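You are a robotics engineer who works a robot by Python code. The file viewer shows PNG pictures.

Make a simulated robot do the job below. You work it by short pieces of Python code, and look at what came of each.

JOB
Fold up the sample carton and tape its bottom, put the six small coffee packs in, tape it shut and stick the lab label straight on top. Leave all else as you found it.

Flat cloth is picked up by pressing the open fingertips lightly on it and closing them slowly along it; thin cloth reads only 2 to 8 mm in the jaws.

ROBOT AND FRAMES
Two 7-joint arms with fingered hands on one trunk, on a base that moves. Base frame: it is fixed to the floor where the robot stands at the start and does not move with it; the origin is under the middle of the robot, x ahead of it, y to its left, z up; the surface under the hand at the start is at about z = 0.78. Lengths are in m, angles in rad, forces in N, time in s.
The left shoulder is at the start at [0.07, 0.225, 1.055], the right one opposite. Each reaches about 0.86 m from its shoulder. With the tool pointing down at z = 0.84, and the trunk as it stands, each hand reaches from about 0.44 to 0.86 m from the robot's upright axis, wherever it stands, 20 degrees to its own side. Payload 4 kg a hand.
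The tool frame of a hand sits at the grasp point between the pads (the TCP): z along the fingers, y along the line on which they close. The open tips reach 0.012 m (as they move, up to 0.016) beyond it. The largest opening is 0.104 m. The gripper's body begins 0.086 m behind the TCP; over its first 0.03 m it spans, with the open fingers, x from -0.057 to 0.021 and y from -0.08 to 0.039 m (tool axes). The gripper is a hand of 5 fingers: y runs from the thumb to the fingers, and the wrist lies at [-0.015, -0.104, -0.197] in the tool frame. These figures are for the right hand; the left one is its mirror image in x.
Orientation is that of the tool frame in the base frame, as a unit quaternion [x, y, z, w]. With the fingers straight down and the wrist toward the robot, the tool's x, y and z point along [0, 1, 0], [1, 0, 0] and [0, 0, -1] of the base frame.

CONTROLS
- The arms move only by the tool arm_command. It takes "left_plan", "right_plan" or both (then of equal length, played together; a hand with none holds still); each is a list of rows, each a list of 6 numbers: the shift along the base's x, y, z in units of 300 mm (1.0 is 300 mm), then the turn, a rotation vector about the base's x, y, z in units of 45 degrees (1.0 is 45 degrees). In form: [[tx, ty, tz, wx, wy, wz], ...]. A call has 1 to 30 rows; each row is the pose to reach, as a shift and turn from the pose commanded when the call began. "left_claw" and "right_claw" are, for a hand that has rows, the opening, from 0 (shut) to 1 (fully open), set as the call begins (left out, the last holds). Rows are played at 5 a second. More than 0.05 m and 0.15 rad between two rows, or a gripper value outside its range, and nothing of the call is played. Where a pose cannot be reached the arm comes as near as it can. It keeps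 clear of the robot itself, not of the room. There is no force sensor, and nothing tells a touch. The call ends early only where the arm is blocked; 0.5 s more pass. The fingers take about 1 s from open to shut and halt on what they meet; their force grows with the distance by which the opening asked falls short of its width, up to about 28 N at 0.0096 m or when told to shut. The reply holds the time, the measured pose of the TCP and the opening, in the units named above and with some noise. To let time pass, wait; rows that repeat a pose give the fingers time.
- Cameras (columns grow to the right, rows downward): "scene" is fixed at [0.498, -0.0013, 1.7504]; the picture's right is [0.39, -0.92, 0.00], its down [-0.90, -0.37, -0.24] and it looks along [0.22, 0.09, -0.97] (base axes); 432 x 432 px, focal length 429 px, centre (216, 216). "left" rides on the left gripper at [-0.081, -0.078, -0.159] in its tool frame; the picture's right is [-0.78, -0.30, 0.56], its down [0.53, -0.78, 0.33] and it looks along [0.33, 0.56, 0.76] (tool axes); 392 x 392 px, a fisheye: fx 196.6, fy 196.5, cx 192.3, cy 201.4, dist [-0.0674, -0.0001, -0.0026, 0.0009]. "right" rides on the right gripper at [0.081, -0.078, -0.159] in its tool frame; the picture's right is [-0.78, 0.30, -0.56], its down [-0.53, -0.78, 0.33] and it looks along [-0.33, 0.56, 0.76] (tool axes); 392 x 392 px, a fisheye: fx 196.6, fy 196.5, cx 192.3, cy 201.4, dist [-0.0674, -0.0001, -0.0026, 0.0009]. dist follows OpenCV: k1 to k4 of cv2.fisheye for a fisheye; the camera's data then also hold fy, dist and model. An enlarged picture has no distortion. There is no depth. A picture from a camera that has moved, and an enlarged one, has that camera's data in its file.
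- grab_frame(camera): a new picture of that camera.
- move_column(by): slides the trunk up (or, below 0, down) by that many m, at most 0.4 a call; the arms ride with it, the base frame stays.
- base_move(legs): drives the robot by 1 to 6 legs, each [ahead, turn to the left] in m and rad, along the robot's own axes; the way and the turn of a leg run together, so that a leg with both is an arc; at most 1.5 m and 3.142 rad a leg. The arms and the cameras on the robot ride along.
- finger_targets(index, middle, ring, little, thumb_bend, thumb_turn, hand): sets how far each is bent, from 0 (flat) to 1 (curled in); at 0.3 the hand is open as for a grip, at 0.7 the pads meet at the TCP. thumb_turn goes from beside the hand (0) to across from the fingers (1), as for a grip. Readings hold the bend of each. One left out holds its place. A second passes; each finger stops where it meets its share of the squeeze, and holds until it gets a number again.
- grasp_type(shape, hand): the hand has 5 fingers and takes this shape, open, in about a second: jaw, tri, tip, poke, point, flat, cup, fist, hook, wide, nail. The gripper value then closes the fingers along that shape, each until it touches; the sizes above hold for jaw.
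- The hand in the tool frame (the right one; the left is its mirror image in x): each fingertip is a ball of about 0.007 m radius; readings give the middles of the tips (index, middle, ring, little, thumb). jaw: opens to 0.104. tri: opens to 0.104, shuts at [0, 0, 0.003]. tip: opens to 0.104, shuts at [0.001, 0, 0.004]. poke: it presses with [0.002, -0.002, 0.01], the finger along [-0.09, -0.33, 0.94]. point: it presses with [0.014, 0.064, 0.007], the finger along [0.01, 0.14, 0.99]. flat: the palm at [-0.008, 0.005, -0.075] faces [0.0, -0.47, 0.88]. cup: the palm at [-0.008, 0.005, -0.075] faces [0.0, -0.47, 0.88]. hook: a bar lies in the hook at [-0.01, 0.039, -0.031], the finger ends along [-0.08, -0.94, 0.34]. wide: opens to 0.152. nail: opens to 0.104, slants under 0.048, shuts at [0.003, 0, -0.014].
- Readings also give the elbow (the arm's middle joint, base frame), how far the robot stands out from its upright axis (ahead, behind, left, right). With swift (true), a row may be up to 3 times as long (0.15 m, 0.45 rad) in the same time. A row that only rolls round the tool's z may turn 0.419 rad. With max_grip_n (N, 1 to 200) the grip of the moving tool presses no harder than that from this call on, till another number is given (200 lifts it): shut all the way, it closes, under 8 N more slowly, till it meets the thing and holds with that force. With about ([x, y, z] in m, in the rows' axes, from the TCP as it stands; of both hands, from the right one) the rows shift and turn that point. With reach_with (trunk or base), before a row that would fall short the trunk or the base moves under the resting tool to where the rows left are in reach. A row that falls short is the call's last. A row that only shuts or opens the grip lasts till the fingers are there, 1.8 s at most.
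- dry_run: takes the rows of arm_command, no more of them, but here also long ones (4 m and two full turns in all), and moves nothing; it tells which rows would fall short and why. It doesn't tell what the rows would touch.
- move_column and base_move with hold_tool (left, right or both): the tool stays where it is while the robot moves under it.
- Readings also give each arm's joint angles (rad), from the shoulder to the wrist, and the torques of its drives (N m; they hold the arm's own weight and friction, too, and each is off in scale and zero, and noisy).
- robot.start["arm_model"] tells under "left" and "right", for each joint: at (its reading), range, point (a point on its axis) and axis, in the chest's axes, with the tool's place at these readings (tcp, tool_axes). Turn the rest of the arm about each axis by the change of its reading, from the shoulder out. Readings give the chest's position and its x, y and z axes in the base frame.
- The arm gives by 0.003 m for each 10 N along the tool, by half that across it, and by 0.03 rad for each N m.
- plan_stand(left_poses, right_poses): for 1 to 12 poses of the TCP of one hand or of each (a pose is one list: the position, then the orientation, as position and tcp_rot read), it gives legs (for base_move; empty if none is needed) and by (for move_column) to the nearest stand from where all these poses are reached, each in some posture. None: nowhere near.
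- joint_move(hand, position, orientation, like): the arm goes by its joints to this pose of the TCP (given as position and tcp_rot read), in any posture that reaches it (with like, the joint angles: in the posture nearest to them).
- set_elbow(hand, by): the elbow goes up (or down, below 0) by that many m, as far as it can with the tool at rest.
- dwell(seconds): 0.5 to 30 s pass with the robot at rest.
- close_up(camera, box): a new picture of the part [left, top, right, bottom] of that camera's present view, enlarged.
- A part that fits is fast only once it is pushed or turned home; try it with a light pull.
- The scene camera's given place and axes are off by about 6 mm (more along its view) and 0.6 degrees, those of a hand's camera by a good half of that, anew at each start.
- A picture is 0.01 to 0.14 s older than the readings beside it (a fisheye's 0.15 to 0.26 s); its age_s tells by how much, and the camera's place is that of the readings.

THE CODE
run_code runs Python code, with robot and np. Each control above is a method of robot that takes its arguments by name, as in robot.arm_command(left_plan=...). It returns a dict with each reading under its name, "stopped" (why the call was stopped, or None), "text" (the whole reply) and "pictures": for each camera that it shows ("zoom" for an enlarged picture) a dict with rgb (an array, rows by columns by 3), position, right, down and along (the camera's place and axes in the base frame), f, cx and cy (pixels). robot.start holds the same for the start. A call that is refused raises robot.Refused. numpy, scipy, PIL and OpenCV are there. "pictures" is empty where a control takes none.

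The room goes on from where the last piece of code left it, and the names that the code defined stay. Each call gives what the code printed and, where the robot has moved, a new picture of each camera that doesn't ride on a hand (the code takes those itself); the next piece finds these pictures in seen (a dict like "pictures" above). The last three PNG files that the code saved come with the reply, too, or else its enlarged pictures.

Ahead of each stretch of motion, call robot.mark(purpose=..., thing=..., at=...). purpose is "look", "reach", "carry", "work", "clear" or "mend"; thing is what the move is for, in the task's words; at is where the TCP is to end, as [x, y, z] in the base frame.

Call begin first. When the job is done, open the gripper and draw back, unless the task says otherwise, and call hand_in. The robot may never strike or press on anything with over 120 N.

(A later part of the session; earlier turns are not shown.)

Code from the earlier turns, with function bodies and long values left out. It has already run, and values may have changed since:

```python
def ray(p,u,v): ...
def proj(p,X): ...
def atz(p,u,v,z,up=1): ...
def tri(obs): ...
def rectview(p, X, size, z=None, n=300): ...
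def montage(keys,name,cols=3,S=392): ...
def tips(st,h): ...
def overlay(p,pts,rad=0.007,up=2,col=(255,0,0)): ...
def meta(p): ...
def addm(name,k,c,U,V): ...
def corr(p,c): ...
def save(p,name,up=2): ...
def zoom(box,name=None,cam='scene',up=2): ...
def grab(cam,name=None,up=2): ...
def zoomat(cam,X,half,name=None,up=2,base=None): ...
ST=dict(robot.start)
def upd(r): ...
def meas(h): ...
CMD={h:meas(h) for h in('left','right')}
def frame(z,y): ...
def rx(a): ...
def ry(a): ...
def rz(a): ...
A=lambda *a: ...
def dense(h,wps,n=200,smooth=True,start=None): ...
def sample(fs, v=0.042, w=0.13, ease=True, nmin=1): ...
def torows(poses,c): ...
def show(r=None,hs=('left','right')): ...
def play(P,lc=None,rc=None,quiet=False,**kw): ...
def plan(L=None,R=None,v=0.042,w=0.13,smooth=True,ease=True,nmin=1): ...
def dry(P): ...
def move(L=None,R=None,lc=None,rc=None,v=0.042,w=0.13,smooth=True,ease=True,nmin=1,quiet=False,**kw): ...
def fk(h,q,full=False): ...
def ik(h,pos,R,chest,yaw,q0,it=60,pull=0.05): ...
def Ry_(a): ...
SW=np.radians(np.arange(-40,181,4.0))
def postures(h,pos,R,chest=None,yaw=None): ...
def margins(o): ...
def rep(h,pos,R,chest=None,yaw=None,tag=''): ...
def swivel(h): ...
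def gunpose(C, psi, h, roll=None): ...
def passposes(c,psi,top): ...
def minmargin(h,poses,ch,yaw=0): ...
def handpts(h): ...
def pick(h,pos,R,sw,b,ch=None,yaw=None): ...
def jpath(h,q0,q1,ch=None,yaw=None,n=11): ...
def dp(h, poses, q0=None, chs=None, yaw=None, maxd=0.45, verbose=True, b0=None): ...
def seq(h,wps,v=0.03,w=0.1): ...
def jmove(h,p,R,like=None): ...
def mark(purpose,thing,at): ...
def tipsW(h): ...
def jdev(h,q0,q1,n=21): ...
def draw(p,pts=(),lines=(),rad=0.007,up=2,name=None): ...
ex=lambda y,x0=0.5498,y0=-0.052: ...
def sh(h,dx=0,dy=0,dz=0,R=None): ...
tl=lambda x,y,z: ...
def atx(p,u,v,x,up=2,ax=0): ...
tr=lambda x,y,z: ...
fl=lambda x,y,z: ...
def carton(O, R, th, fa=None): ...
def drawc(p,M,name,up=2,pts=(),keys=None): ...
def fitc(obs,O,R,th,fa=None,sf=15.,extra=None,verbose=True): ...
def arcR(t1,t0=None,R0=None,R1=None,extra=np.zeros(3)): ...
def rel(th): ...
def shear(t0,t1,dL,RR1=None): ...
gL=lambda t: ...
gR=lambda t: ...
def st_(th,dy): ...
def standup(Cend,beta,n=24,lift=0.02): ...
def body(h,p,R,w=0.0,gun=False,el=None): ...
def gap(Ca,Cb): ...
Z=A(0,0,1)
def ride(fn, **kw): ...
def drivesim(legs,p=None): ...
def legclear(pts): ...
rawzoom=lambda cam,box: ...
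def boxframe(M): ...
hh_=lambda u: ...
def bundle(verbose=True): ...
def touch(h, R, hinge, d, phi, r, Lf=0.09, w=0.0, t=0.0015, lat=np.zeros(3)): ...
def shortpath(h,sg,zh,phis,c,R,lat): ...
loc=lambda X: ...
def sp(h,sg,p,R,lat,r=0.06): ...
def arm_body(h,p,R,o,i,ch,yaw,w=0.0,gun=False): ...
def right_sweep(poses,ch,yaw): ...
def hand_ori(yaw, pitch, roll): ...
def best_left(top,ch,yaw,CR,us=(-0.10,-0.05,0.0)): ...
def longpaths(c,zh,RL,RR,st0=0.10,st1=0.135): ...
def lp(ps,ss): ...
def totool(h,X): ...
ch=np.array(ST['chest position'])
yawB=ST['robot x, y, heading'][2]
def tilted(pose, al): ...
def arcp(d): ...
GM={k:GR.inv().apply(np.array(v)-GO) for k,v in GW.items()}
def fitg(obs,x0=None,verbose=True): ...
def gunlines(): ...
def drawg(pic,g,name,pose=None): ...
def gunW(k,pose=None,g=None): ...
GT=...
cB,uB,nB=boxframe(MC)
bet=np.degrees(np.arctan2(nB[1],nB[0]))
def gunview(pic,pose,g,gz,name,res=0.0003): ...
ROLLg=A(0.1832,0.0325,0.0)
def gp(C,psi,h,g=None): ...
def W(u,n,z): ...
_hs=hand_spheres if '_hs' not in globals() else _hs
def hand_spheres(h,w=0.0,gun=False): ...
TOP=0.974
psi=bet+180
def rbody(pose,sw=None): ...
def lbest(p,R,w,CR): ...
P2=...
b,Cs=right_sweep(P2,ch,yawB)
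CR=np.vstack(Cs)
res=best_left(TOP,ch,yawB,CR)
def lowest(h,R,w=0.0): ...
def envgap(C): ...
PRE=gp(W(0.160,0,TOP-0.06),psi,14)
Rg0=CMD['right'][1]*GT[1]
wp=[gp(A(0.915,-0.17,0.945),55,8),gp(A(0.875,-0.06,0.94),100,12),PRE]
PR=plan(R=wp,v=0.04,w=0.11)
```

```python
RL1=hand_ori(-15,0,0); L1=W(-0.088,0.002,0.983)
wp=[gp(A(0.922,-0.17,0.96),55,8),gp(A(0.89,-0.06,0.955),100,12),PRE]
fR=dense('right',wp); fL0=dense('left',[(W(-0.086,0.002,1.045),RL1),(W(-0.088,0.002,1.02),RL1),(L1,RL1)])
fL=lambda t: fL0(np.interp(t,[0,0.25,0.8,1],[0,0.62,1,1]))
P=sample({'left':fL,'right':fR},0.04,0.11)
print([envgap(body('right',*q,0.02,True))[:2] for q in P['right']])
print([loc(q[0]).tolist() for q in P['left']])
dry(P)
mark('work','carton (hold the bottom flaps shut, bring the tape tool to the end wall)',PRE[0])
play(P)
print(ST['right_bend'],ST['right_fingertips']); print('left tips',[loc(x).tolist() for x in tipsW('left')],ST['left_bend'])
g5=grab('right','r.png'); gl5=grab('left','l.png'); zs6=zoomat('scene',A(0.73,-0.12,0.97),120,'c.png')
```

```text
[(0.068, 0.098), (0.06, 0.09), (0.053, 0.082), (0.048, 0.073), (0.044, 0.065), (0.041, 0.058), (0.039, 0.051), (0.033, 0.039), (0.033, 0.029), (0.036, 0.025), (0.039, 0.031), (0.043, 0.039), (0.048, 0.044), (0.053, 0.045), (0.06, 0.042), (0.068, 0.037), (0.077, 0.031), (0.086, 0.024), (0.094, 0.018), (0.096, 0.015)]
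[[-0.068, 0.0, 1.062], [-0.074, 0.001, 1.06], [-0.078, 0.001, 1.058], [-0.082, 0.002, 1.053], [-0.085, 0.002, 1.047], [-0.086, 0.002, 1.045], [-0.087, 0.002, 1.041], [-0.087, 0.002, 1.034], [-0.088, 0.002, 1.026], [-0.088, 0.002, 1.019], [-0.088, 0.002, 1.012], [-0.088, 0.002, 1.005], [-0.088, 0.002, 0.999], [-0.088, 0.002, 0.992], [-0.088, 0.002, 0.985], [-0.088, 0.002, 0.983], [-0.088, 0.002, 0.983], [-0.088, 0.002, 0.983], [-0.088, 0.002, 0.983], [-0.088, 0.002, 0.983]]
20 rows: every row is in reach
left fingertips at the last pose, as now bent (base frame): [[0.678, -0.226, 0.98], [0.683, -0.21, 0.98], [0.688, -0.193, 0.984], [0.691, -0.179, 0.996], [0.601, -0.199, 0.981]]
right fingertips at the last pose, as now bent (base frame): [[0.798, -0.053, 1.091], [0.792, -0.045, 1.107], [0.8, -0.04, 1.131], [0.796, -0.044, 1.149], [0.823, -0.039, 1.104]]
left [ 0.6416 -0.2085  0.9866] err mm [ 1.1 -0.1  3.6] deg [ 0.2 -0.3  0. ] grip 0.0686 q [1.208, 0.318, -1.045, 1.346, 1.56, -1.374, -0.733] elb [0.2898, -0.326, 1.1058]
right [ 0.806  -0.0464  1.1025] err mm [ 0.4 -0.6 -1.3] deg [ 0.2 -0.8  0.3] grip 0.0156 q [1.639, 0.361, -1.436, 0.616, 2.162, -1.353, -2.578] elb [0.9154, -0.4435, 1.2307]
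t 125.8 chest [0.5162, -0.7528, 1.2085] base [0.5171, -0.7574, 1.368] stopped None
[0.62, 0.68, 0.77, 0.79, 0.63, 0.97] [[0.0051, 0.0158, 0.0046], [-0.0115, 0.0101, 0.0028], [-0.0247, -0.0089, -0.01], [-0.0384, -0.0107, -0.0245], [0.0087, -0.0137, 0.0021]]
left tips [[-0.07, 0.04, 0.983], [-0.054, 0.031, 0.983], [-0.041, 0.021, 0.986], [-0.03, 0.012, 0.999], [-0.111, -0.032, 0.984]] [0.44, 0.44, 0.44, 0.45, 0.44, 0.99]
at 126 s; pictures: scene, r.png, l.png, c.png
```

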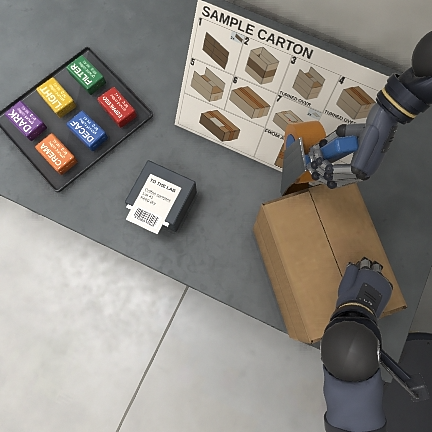

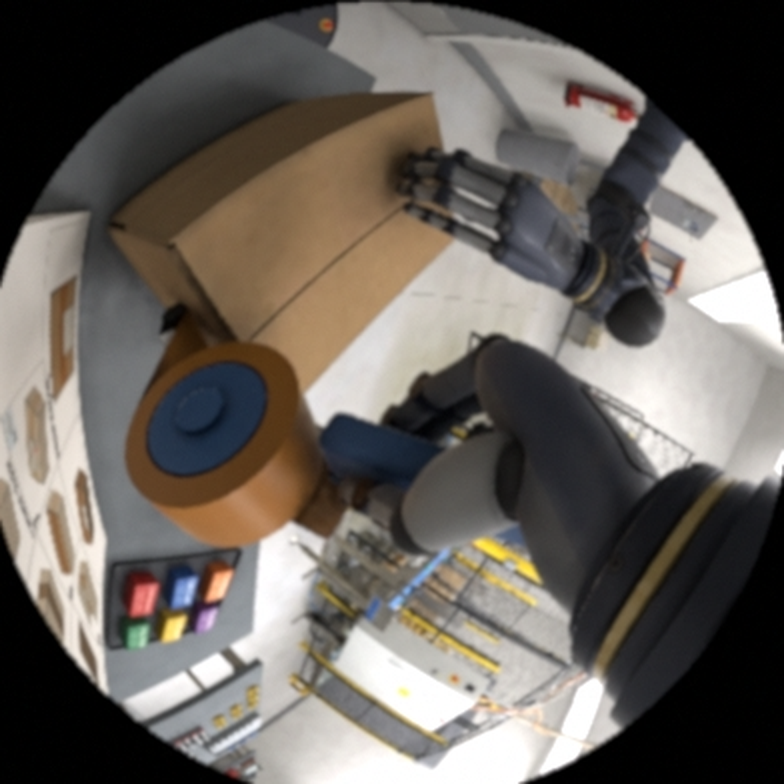

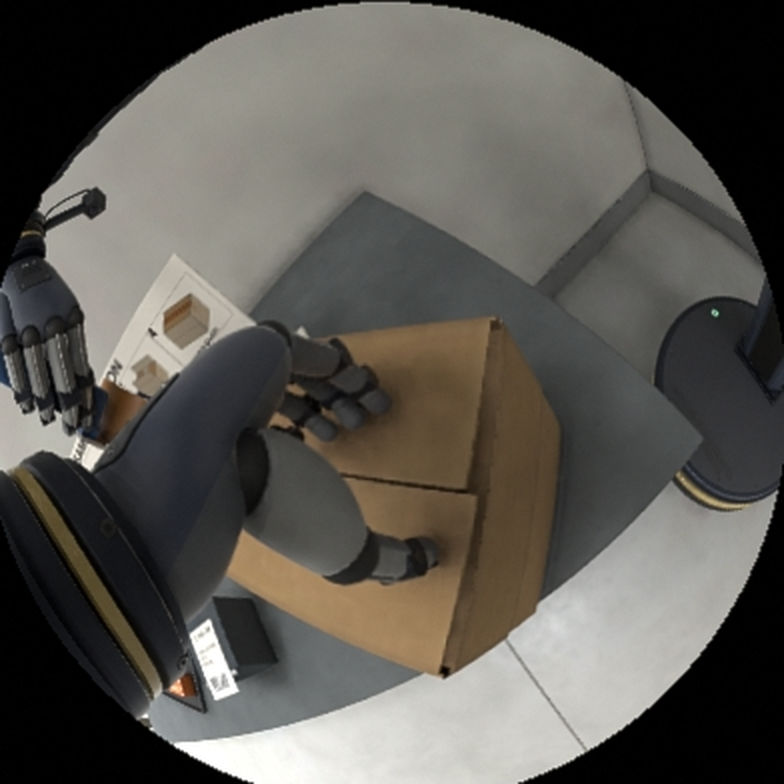

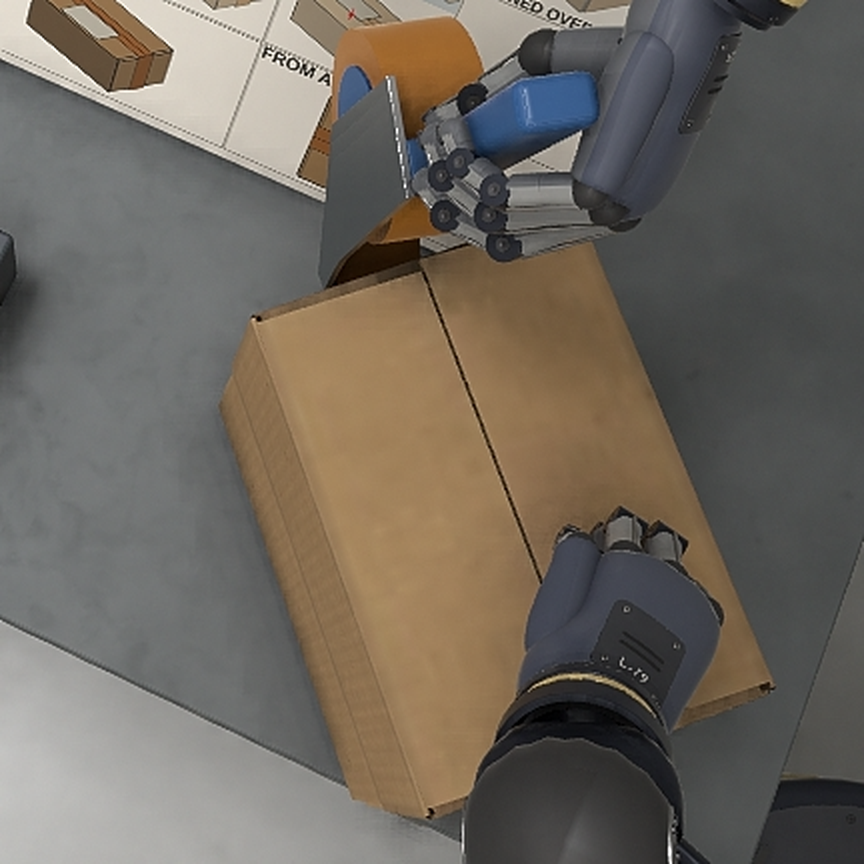

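```python
gz5=zoom([45,125,215,295],'a.png',cam='right'); zs7=zoomat('scene',A(0.83,-0.04,1.06),48,'b.png'); zr7=zoom([45,35,235,225],'c.png',cam='right')
```

```text
at 126 s; pictures: a.png, b.png, c.png
```

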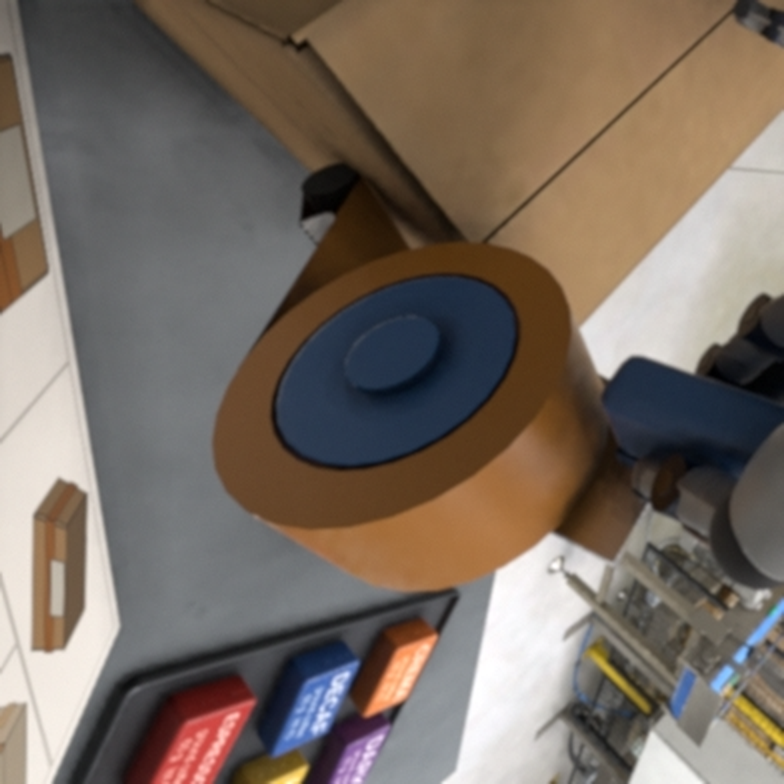

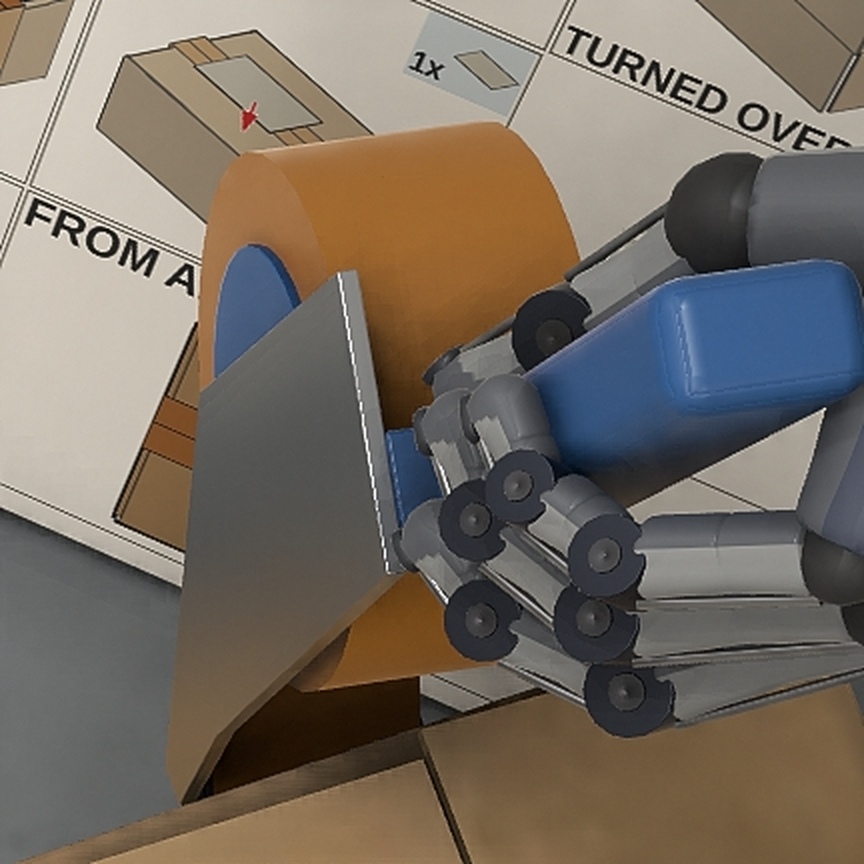

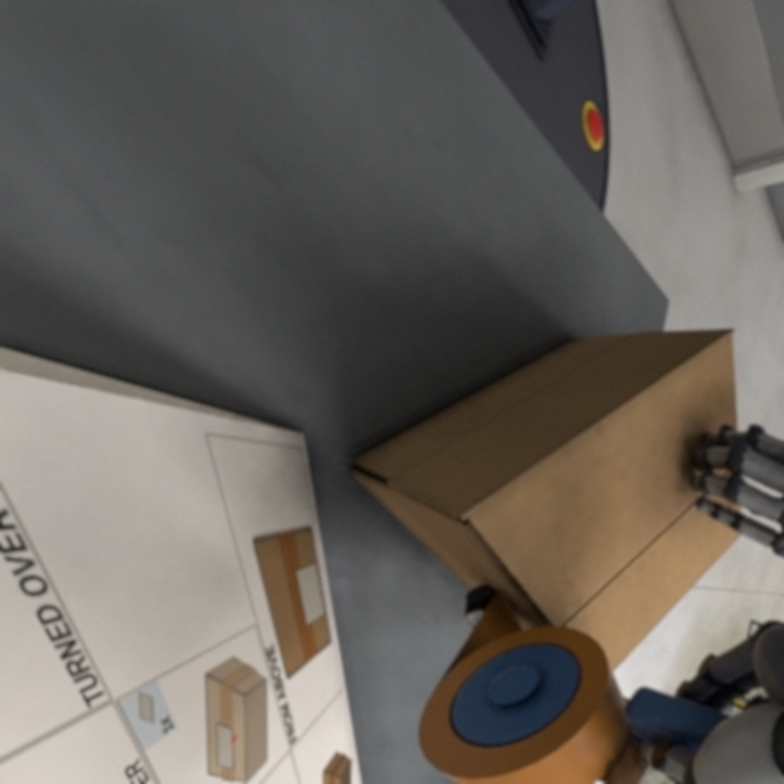

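```python
GM['he']=A(-0.116,-0.001,0.0)
GT=fitg([(gz5,330,183,'roll'),(gz5,392,353,'hub'),(gz5,615,385,'hn'),(gz5,613,560,'pc'),(zs7,350,272,'pc'),(zs7,395,572,'pc2'),(zs7,765,335,'he'),(gz5,301,221,'bt')],np.concatenate([GT[0],GT[1].as_rotvec()]))
drawg(gz5,GT,'a.png'); drawg(zs7,GT,'b.png')
Rg=meas('right')[1]*GT[1]; ax_=Rg.apply([0,0,1]); print('roller',loc(gunW(ROLLg,meas('right'))),'axis u,n,z',np.round([ax_@uB,ax_@nB,ax_[2]],3),'gx',np.round([Rg.apply([1,0,0])@v for v in(uB,nB,Z)],3))
zl7=zoom([150,140,320,350],'c.png',cam='left')
print('seam far end',loc(tri([(zs7,424,746,2),(gz5,484,242,2)])[0]))
```

```text
gun in tool: origin [ 0.0141  0.0023 -0.0044] euler YZX [-43.6  10.1   3.4] res [0.3, 0.7, 3.2, 0.5, 0.1, 2.4, 1.8, 2.2]
tips in gun frame [[0.0021, 0.0141, 0.0119], [-0.012, 0.0114, 0.0223], [-0.0334, -0.0041, 0.023], [-0.0534, -0.0024, 0.0218], [-0.0022, -0.0153, 0.0094]]
roller [ 0.149 -0.007  0.909] axis u,n,z [ 0.165 -0.985  0.04 ] gx [ 0.206 -0.005 -0.979]
seam far end [0.126 0.    0.979]
at 126 s; pictures: a.png, b.png, c.png
```

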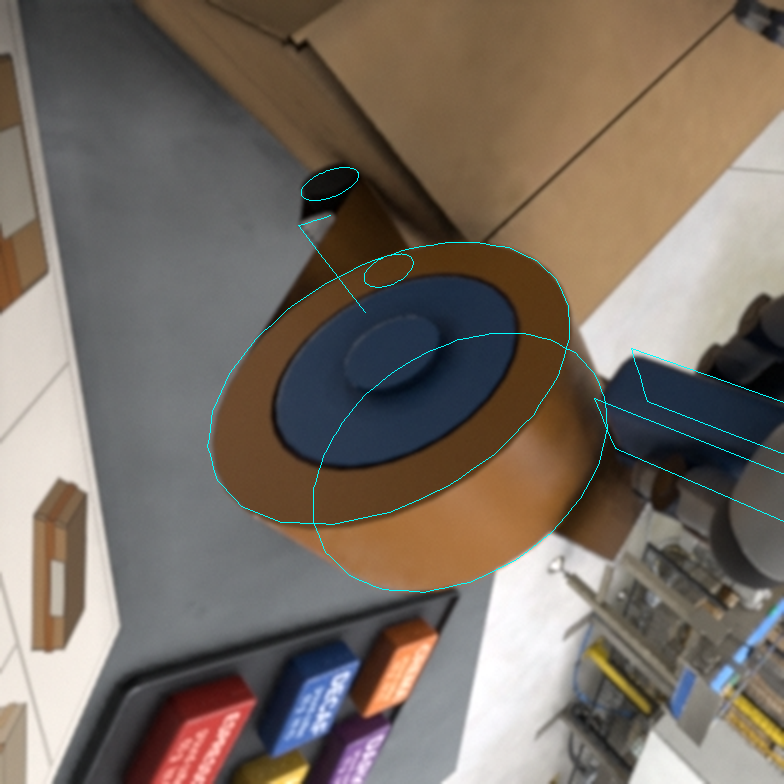

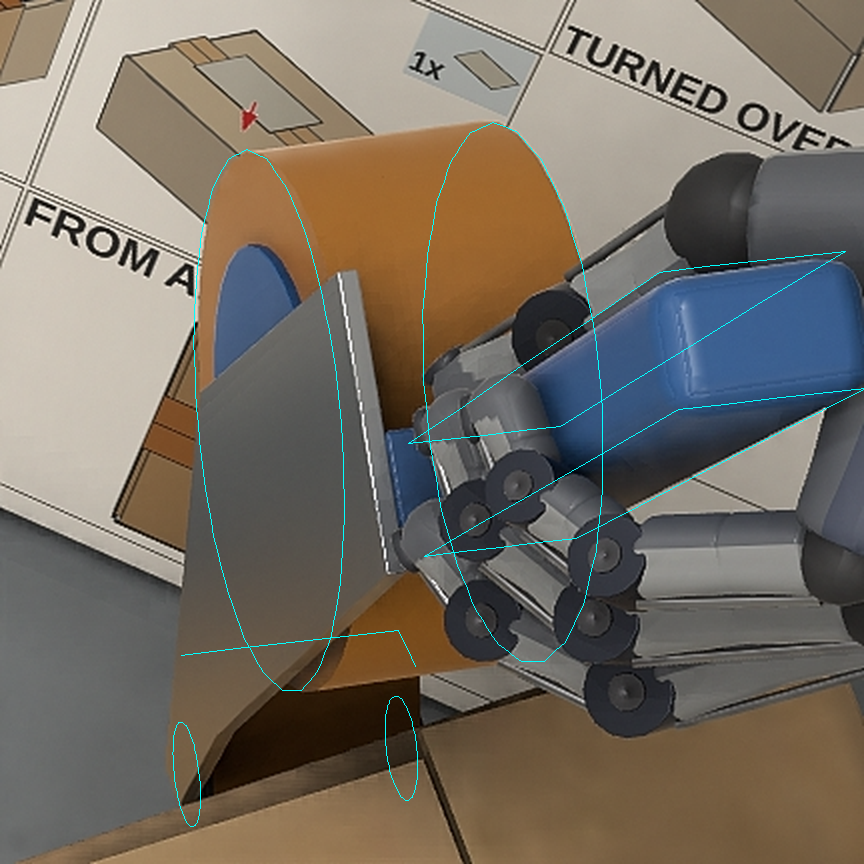

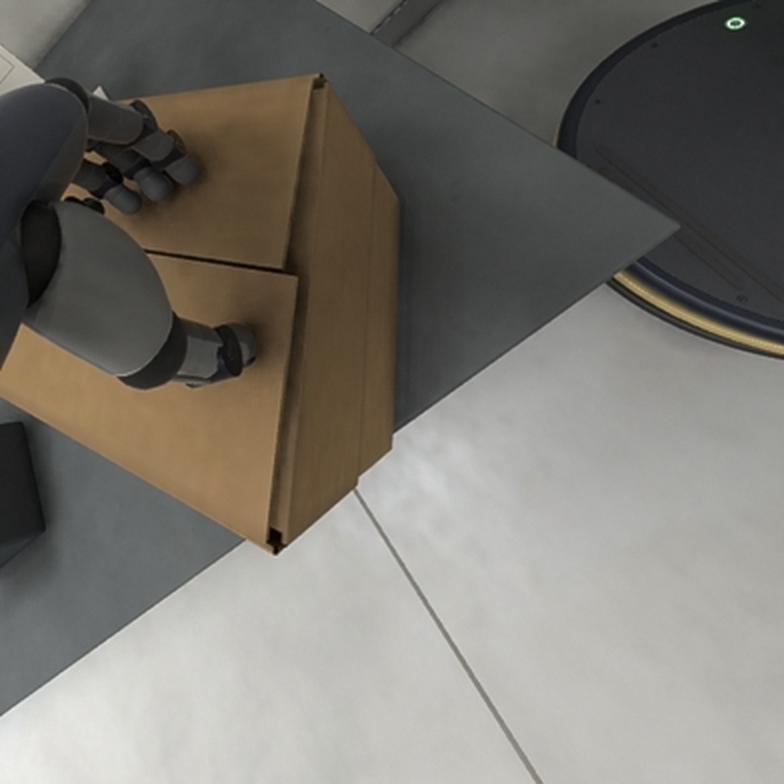

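```python
TOP=0.974; RR=0.0125; UW=0.132
def roller():
    Rg=meas('right')[1]*GT[1]; a=Rg.apply([0,0,1]); x=Rg.apply([1,0,0])
    print('roller',loc(gunW(ROLLg,meas('right'))),'axis',np.round([a@uB,a@nB,a[2]],3),'h %.1f'%np.degrees(np.arctan2(x@uB,-x[2])))
def rstate():
    p,R=meas('right'); e=(R*CMD['right'][1].inv()).as_rotvec(); print('rot err deg (u,n,z)',np.degrees([e@uB,e@nB,e[2]]).round(2),'bend',ST['right_bend'],'tips',ST['right_fingertips'])
rstate()
wp=[gp(W(UW+RR+0.003,0,0.911),psi,13),gp(W(UW+RR-0.010,0,0.911),psi,13)]
mark('work','tape (start it on the end wall)',wp[-1][0])
P=plan(L=[(L1-Z*0.0045,RL1)],R=wp,v=0.008,w=0.06); play(P); rstate(); roller()
gA=zoom([45,105,215,275],'a.png',cam='right')
print('left tips',[loc(x).tolist() for x in tipsW('left')])
zsA=zoomat('scene',A(0.83,-0.04,1.03),48,'b.png')
```

```text
rot err deg (u,n,z) [-0.33  0.73  0.29] bend [0.62, 0.68, 0.77, 0.79, 0.63, 0.97] tips [[0.0051, 0.0158, 0.0046], [-0.0115, 0.0101, 0.0028], [-0.0247, -0.0089, -0.01], [-0.0384, -0.0107, -0.0245], [0.0087, -0.0137, 0.0021]]
left [ 0.6424 -0.2094  0.9846] err mm [ 1.9 -1.   6.1] deg [ 0.  -0.4  0. ] grip 0.0689 q [1.215, 0.323, -1.066, 1.344, 1.576, -1.358, -0.738] elb [0.288, -0.3259, 1.1064]
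right [ 0.7958 -0.0587  1.1056] err mm [4.3 0.9 1.5] deg [ 0.9 -0.9 -0.4] grip 0.0155 q [1.684, 0.311, -1.532, 0.543, 2.234, -1.461, -2.724] elb [0.8951, -0.4362, 1.2427]
t 127.9 chest [0.5177, -0.7545, 1.2068] base [0.5171, -0.7573, 1.368] stopped None
rot err deg (u,n,z) [ 0.1   1.25 -0.38] bend [0.63, 0.69, 0.77, 0.79, 0.63, 0.97] tips [[0.0049, 0.0146, 0.0057], [-0.0115, 0.0101, 0.0028], [-0.0254, -0.0086, -0.011], [-0.0384, -0.0107, -0.0245], [0.0089, -0.0149, 0.0015]]
roller [0.142 0.002 0.913] axis [ 0.007 -1.     0.002] h 14.3
left tips [[-0.069, 0.041, 0.981], [-0.054, 0.032, 0.981], [-0.041, 0.022, 0.985], [-0.029, 0.014, 0.996], [-0.11, -0.032, 0.981]]
at 128 s; pictures: scene, a.png, b.png
```

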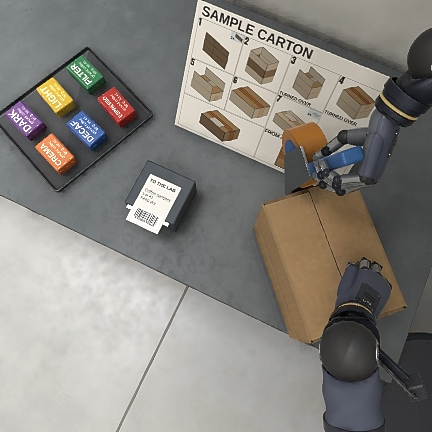

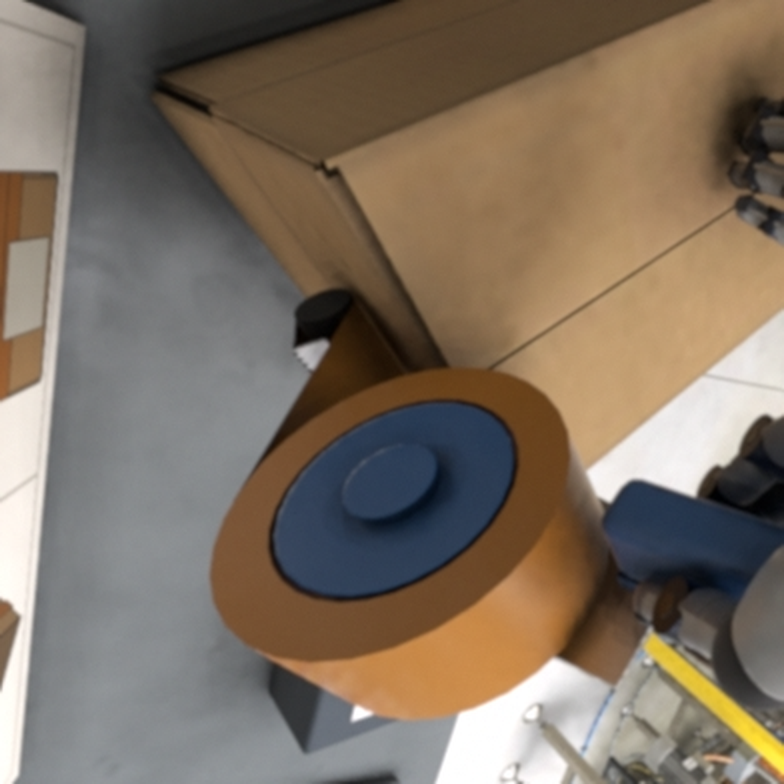

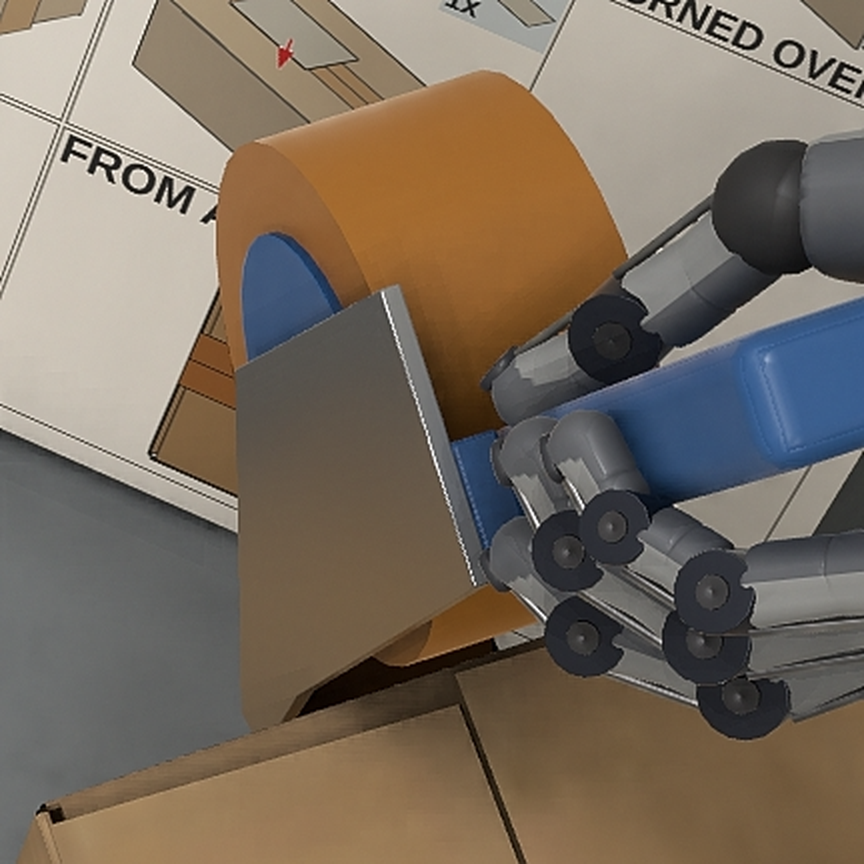

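```python
def refit(obs):
    global GT
    GT=fitg(obs,np.concatenate([GT[0],GT[1].as_rotvec()])); roller()
GT0=GT
refit([(gA,324,306,'roll'),(gA,390,480,'hub'),(gA,616,510,'hn'),(gA,614,684,'pc'),(zsA,392,287,'pc'),(zsA,482,584,'pc2'),(gA,293,349,'bt')])
wp=[gp(W(UW+RR-0.017,0,0.912),psi,14,GT0),gp(W(UW+RR-0.017,0,0.942),psi,15,GT0)]
mark('work','tape (roll it up the end wall)',wp[-1][0])
P=plan(R=wp,v=0.008,w=0.06,smooth=False); dry(P); play(P); rstate()
gB=zoom([45,105,215,275],'a.png',cam='right'); gB2=zoom([60,125,130,195],'c.png',cam='right')
zsB=zoomat('scene',A(0.83,-0.04,1.03),48,'b.png')
```

```text
gun in tool: origin [ 0.0145  0.0003 -0.0029] euler YZX [-43.3   9.9   1.9] res [0.4, 0.5, 1.8, 1.4, 0.5, 1.1, 0.5]
tips in gun frame [[0.0014, 0.0147, 0.0123], [-0.0131, 0.013, 0.0215], [-0.0356, -0.0021, 0.0215], [-0.0544, -0.001, 0.0206], [-0.0036, -0.0145, 0.0075]]
roller [0.146 0.003 0.912] axis [-0.015 -1.    -0.009] h 14.5
7 rows: every row is in reach
right fingertips at the last pose, as now bent (base frame): [[0.775, -0.077, 1.123], [0.767, -0.07, 1.136], [0.774, -0.064, 1.162], [0.769, -0.069, 1.18], [0.798, -0.061, 1.135]]
right [ 0.7831 -0.0689  1.1358] err mm [ 2.  -0.4  1.2] deg [ 0.8 -1.2 -0. ] grip 0.0156 q [1.733, 0.363, -1.52, 0.698, 2.196, -1.436, -2.627] elb [0.9136, -0.4487, 1.2583]
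t 129.8 chest [0.5175, -0.7544, 1.2068] base [0.5171, -0.7574, 1.368] stopped None
rot err deg (u,n,z) [-0.18  1.39 -0.01] bend [0.64, 0.69, 0.77, 0.79, 0.62, 0.97] tips [[0.0044, 0.0146, 0.0035], [-0.0115, 0.0101, 0.0028], [-0.0254, -0.0086, -0.011], [-0.0384, -0.0107, -0.0245], [0.0071, -0.0173, 0.0019]]
at 130 s; pictures: scene, a.png, c.png, b.png
```

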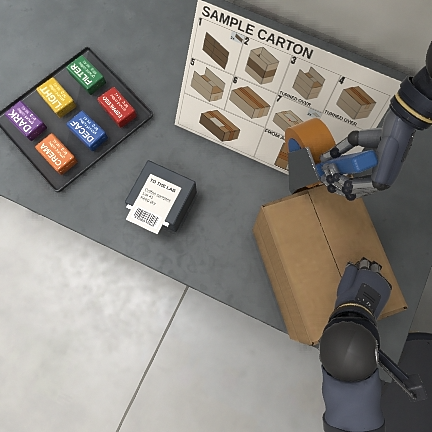

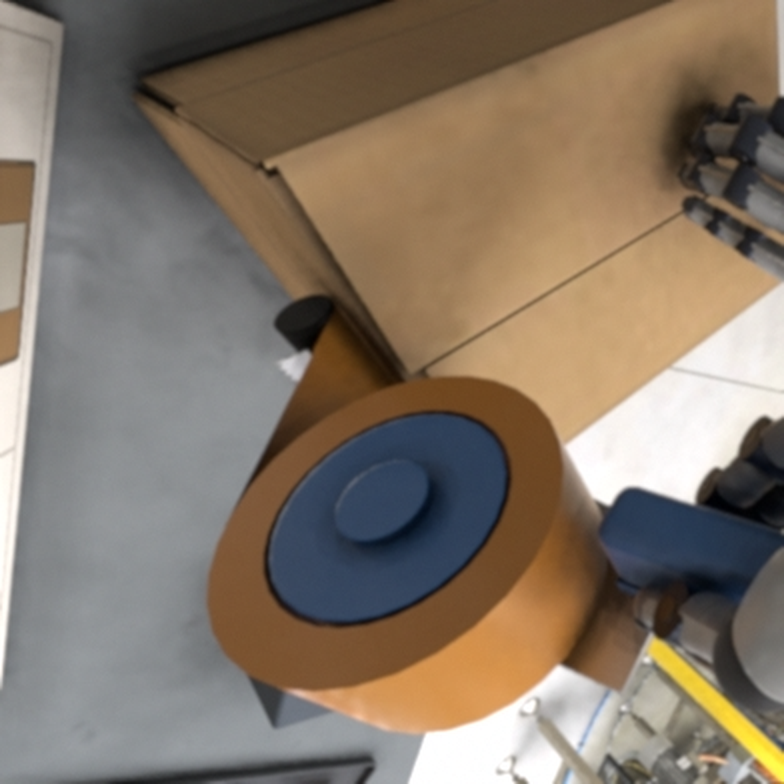

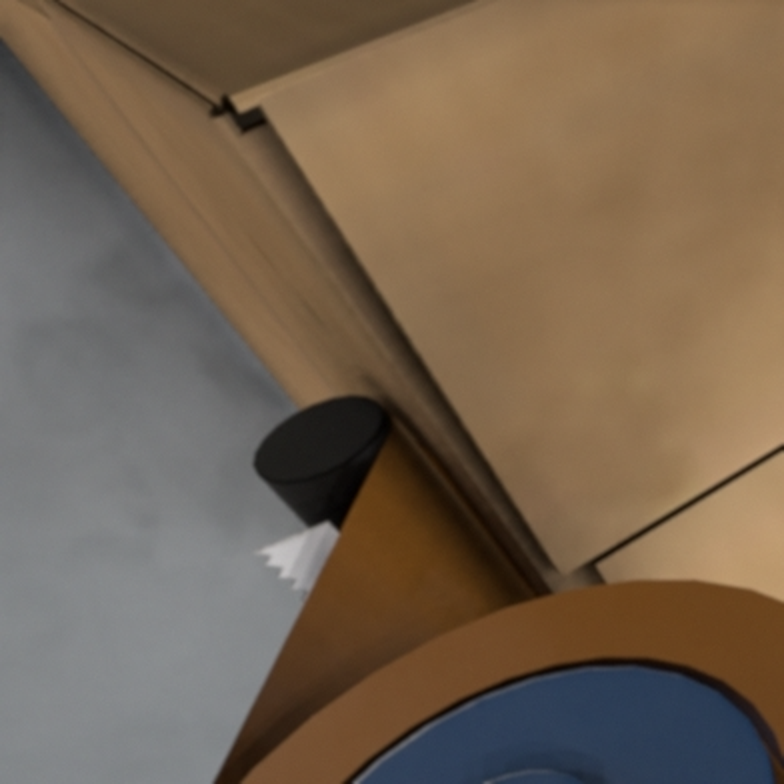

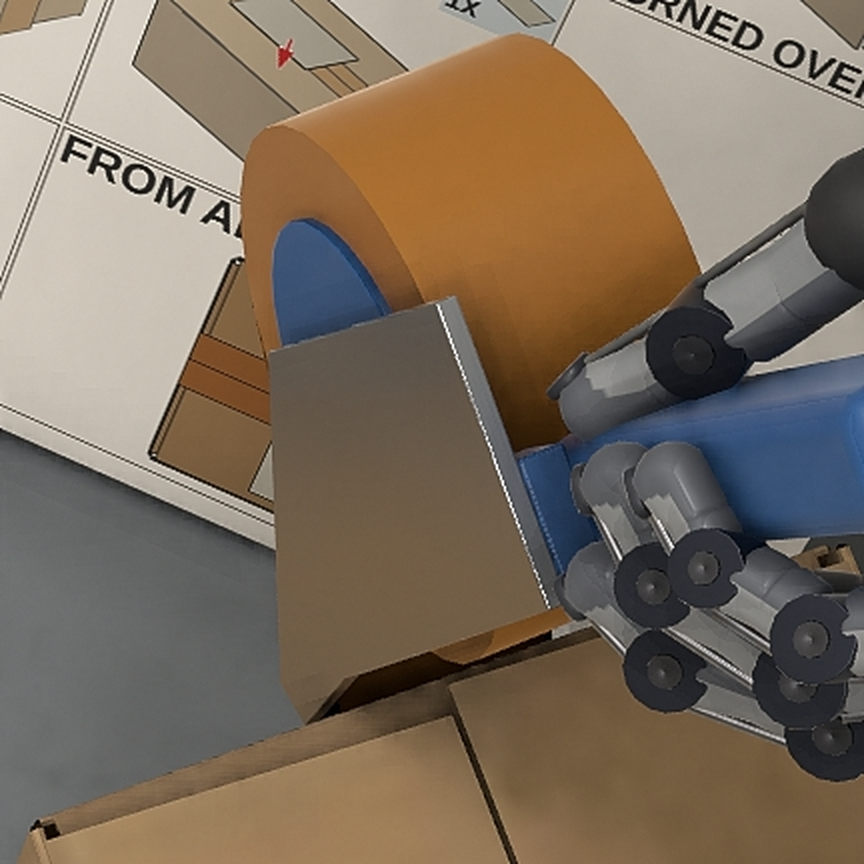

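```python
refit([(gB2,322,439,'roll'),(gB,382,500,'hub'),(gB,614,520,'hn'),(gB,622,690,'pc'),(zsB,448,297,'pc'),(zsB,555,606,'pc2'),(gB2,254,552,'bt')])
print('TL flap far tip',loc(tri([(zsB,449,684,2),(gB2,562,574,2)])[0]),'BL tip',loc(tri([(zsB,453,717,2),(gB2,596,566,2)])[0]))
print('A',loc(atz(zsB,42,826,0.973,2)),'was',loc(atz(zsA,46,811,0.973,2)))
zsC=zoomat('scene',A(0.73,-0.12,0.97),120,'c.png'); print(loc(atz(zsC,430,812,0.973,2)),loc(atz(zs6,430,812,0.973,2)),loc(atz(zs6,769,688,0.973,2)))
drawg(gB2,GT,'a.png')
zlC=zoom([150,140,320,350],'b.png',cam='left')
```

```text
gun in tool: origin [ 0.0132 -0.0021 -0.0038] euler YZX [-43.2   8.1  -1.7] res [0.3, 0.4, 1.9, 1.7, 0.5, 1.0, 0.3]
tips in gun frame [[0.0009, 0.0164, 0.0119], [-0.0116, 0.0133, 0.0222], [-0.0337, -0.0024, 0.0211], [-0.0525, -0.0018, 0.0202], [-0.0027, -0.0152, 0.0079]]
roller [0.144 0.005 0.947] axis [-0.081 -0.996 -0.035] h 18.4
TL flap far tip [ 0.128 -0.001  0.975] BL tip [ 0.121 -0.003  0.976]
A [ 0.125 -0.092  0.973] was [ 0.128 -0.09   0.973]
[-0.131 -0.091  0.973] [-0.131 -0.091  0.973] [-0.126  0.088  0.973]
at 130 s; pictures: c.png, a.png, b.png
```

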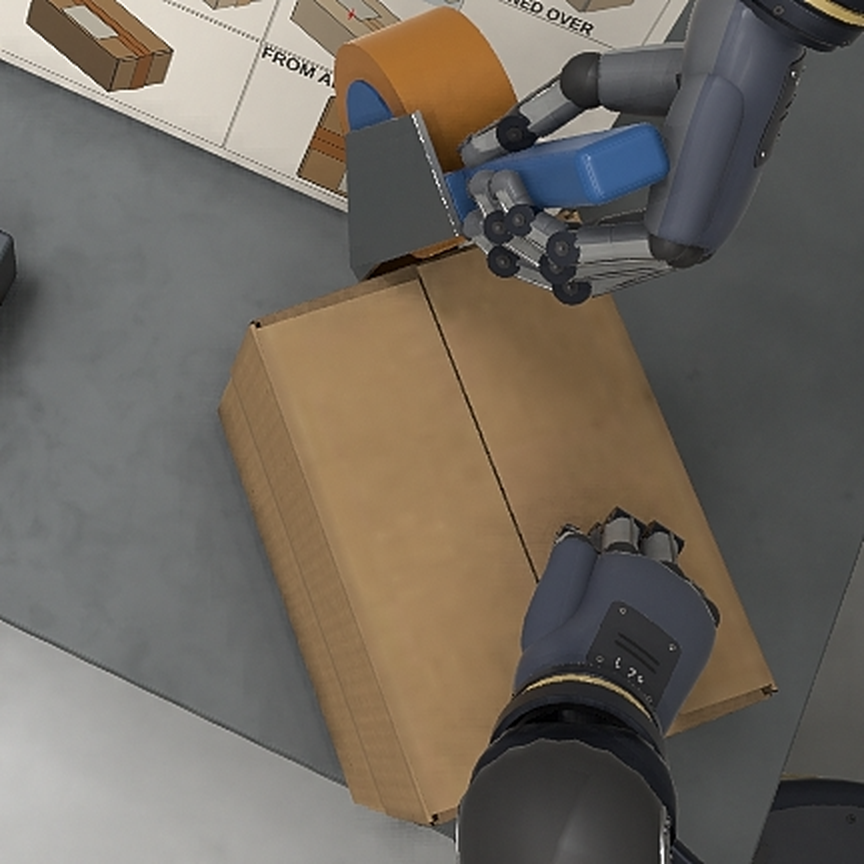

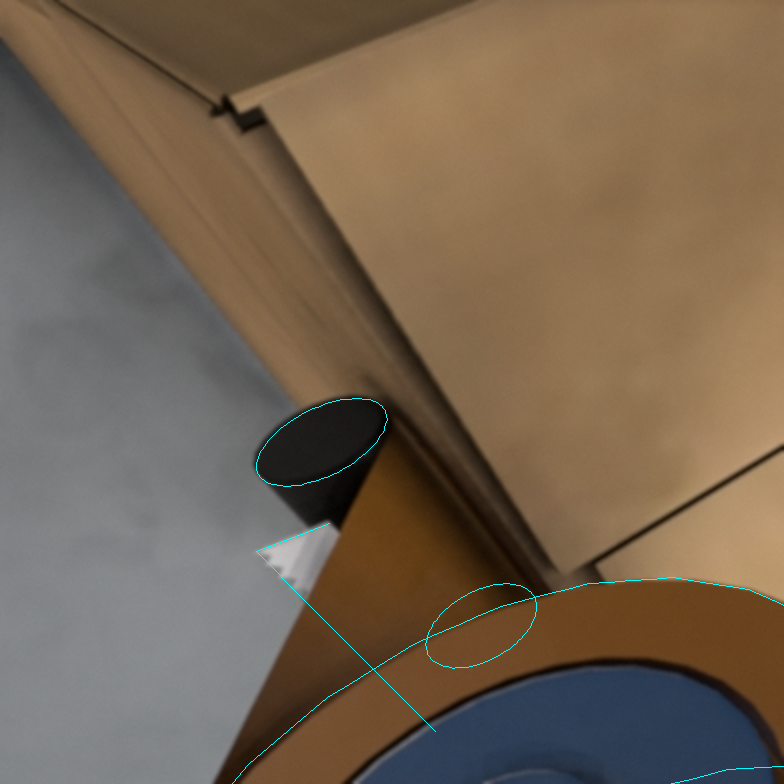

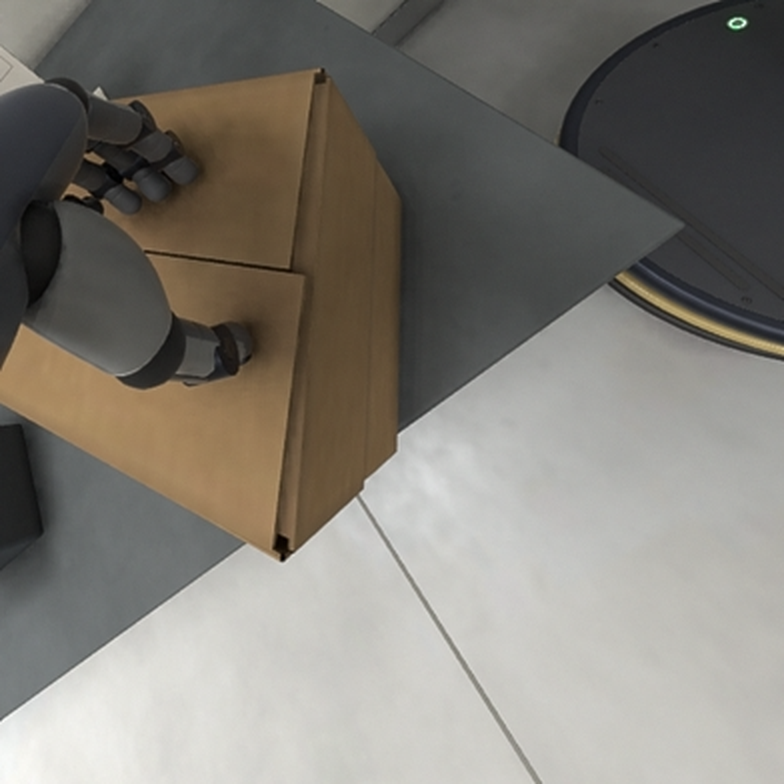

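```python
print('cmd roller',loc(gunW(ROLLg)))
TOP=0.975; NS=-0.001
wp=[gp(W(0.138,0.002,0.968),psi,17),gp(W(0.134,0.0,0.983),psi,17),gp(W(0.124,NS,0.9865),psi,17),gp(W(0.108,NS,0.982),psi,16),gp(W(0.06,NS,0.981),psi,15)]
mark('work','tape (along the bottom seam)',wp[-1][0])
P=plan(R=wp,v=0.011,w=0.05); dry(P); play(P); rstate(); roller()
gC=zoom([45,105,215,275],'a.png',cam='right'); zsC=zoomat('scene',A(0.77,-0.08,1.0),80,'b.png'); glC=grab('left','l.png')
print('left tips',[loc(x).tolist() for x in tipsW('left')]); show(hs=('left',))
```

```text
cmd roller [0.138 0.002 0.945]
12 rows: every row is in reach
right fingertips at the last pose, as now bent (base frame): [[0.721, -0.122, 1.162], [0.714, -0.115, 1.175], [0.722, -0.109, 1.2], [0.718, -0.113, 1.218], [0.746, -0.107, 1.173]]
right [ 0.7295 -0.1169  1.1756] err mm [ 1.7 -2.8  3.5] deg [ 0.1 -0.5 -0.1] grip 0.0155 q [1.784, 0.51, -1.487, 1.136, 2.168, -1.274, -2.255] elb [0.951, -0.478, 1.2749]
t 132.7 chest [0.5186, -0.7554, 1.2101] base [0.5171, -0.7574, 1.368] stopped None
rot err deg (u,n,z) [-0.28  0.46 -0.07] bend [0.64, 0.68, 0.77, 0.79, 0.63, 0.97] tips [[0.0041, 0.0151, 0.0038], [-0.0115, 0.0101, 0.0028], [-0.0254, -0.0086, -0.011], [-0.0384, -0.0107, -0.0245], [0.0074, -0.0161, 0.0025]]
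roller [0.061 0.003 0.985] axis [ 0.001 -1.    -0.005] h 15.5
left tips [[-0.071, 0.035, 0.982], [-0.056, 0.029, 0.982], [-0.042, 0.022, 0.986], [-0.029, 0.014, 0.997], [-0.106, -0.022, 0.982]]
left [ 0.642  -0.2093  0.9857] err mm [ 1.5 -0.9  7.2] deg [ 0.2 -0.3  0. ] grip 0.0555 q [1.213, 0.321, -1.07, 1.339, 1.573, -1.358, -0.742] elb [0.2873, -0.3256, 1.107]
t 132.7 chest [0.5186, -0.7554, 1.2101] base [0.5171, -0.7574, 1.368] stopped None
at 133 s; pictures: scene, a.png, b.png, l.png
```

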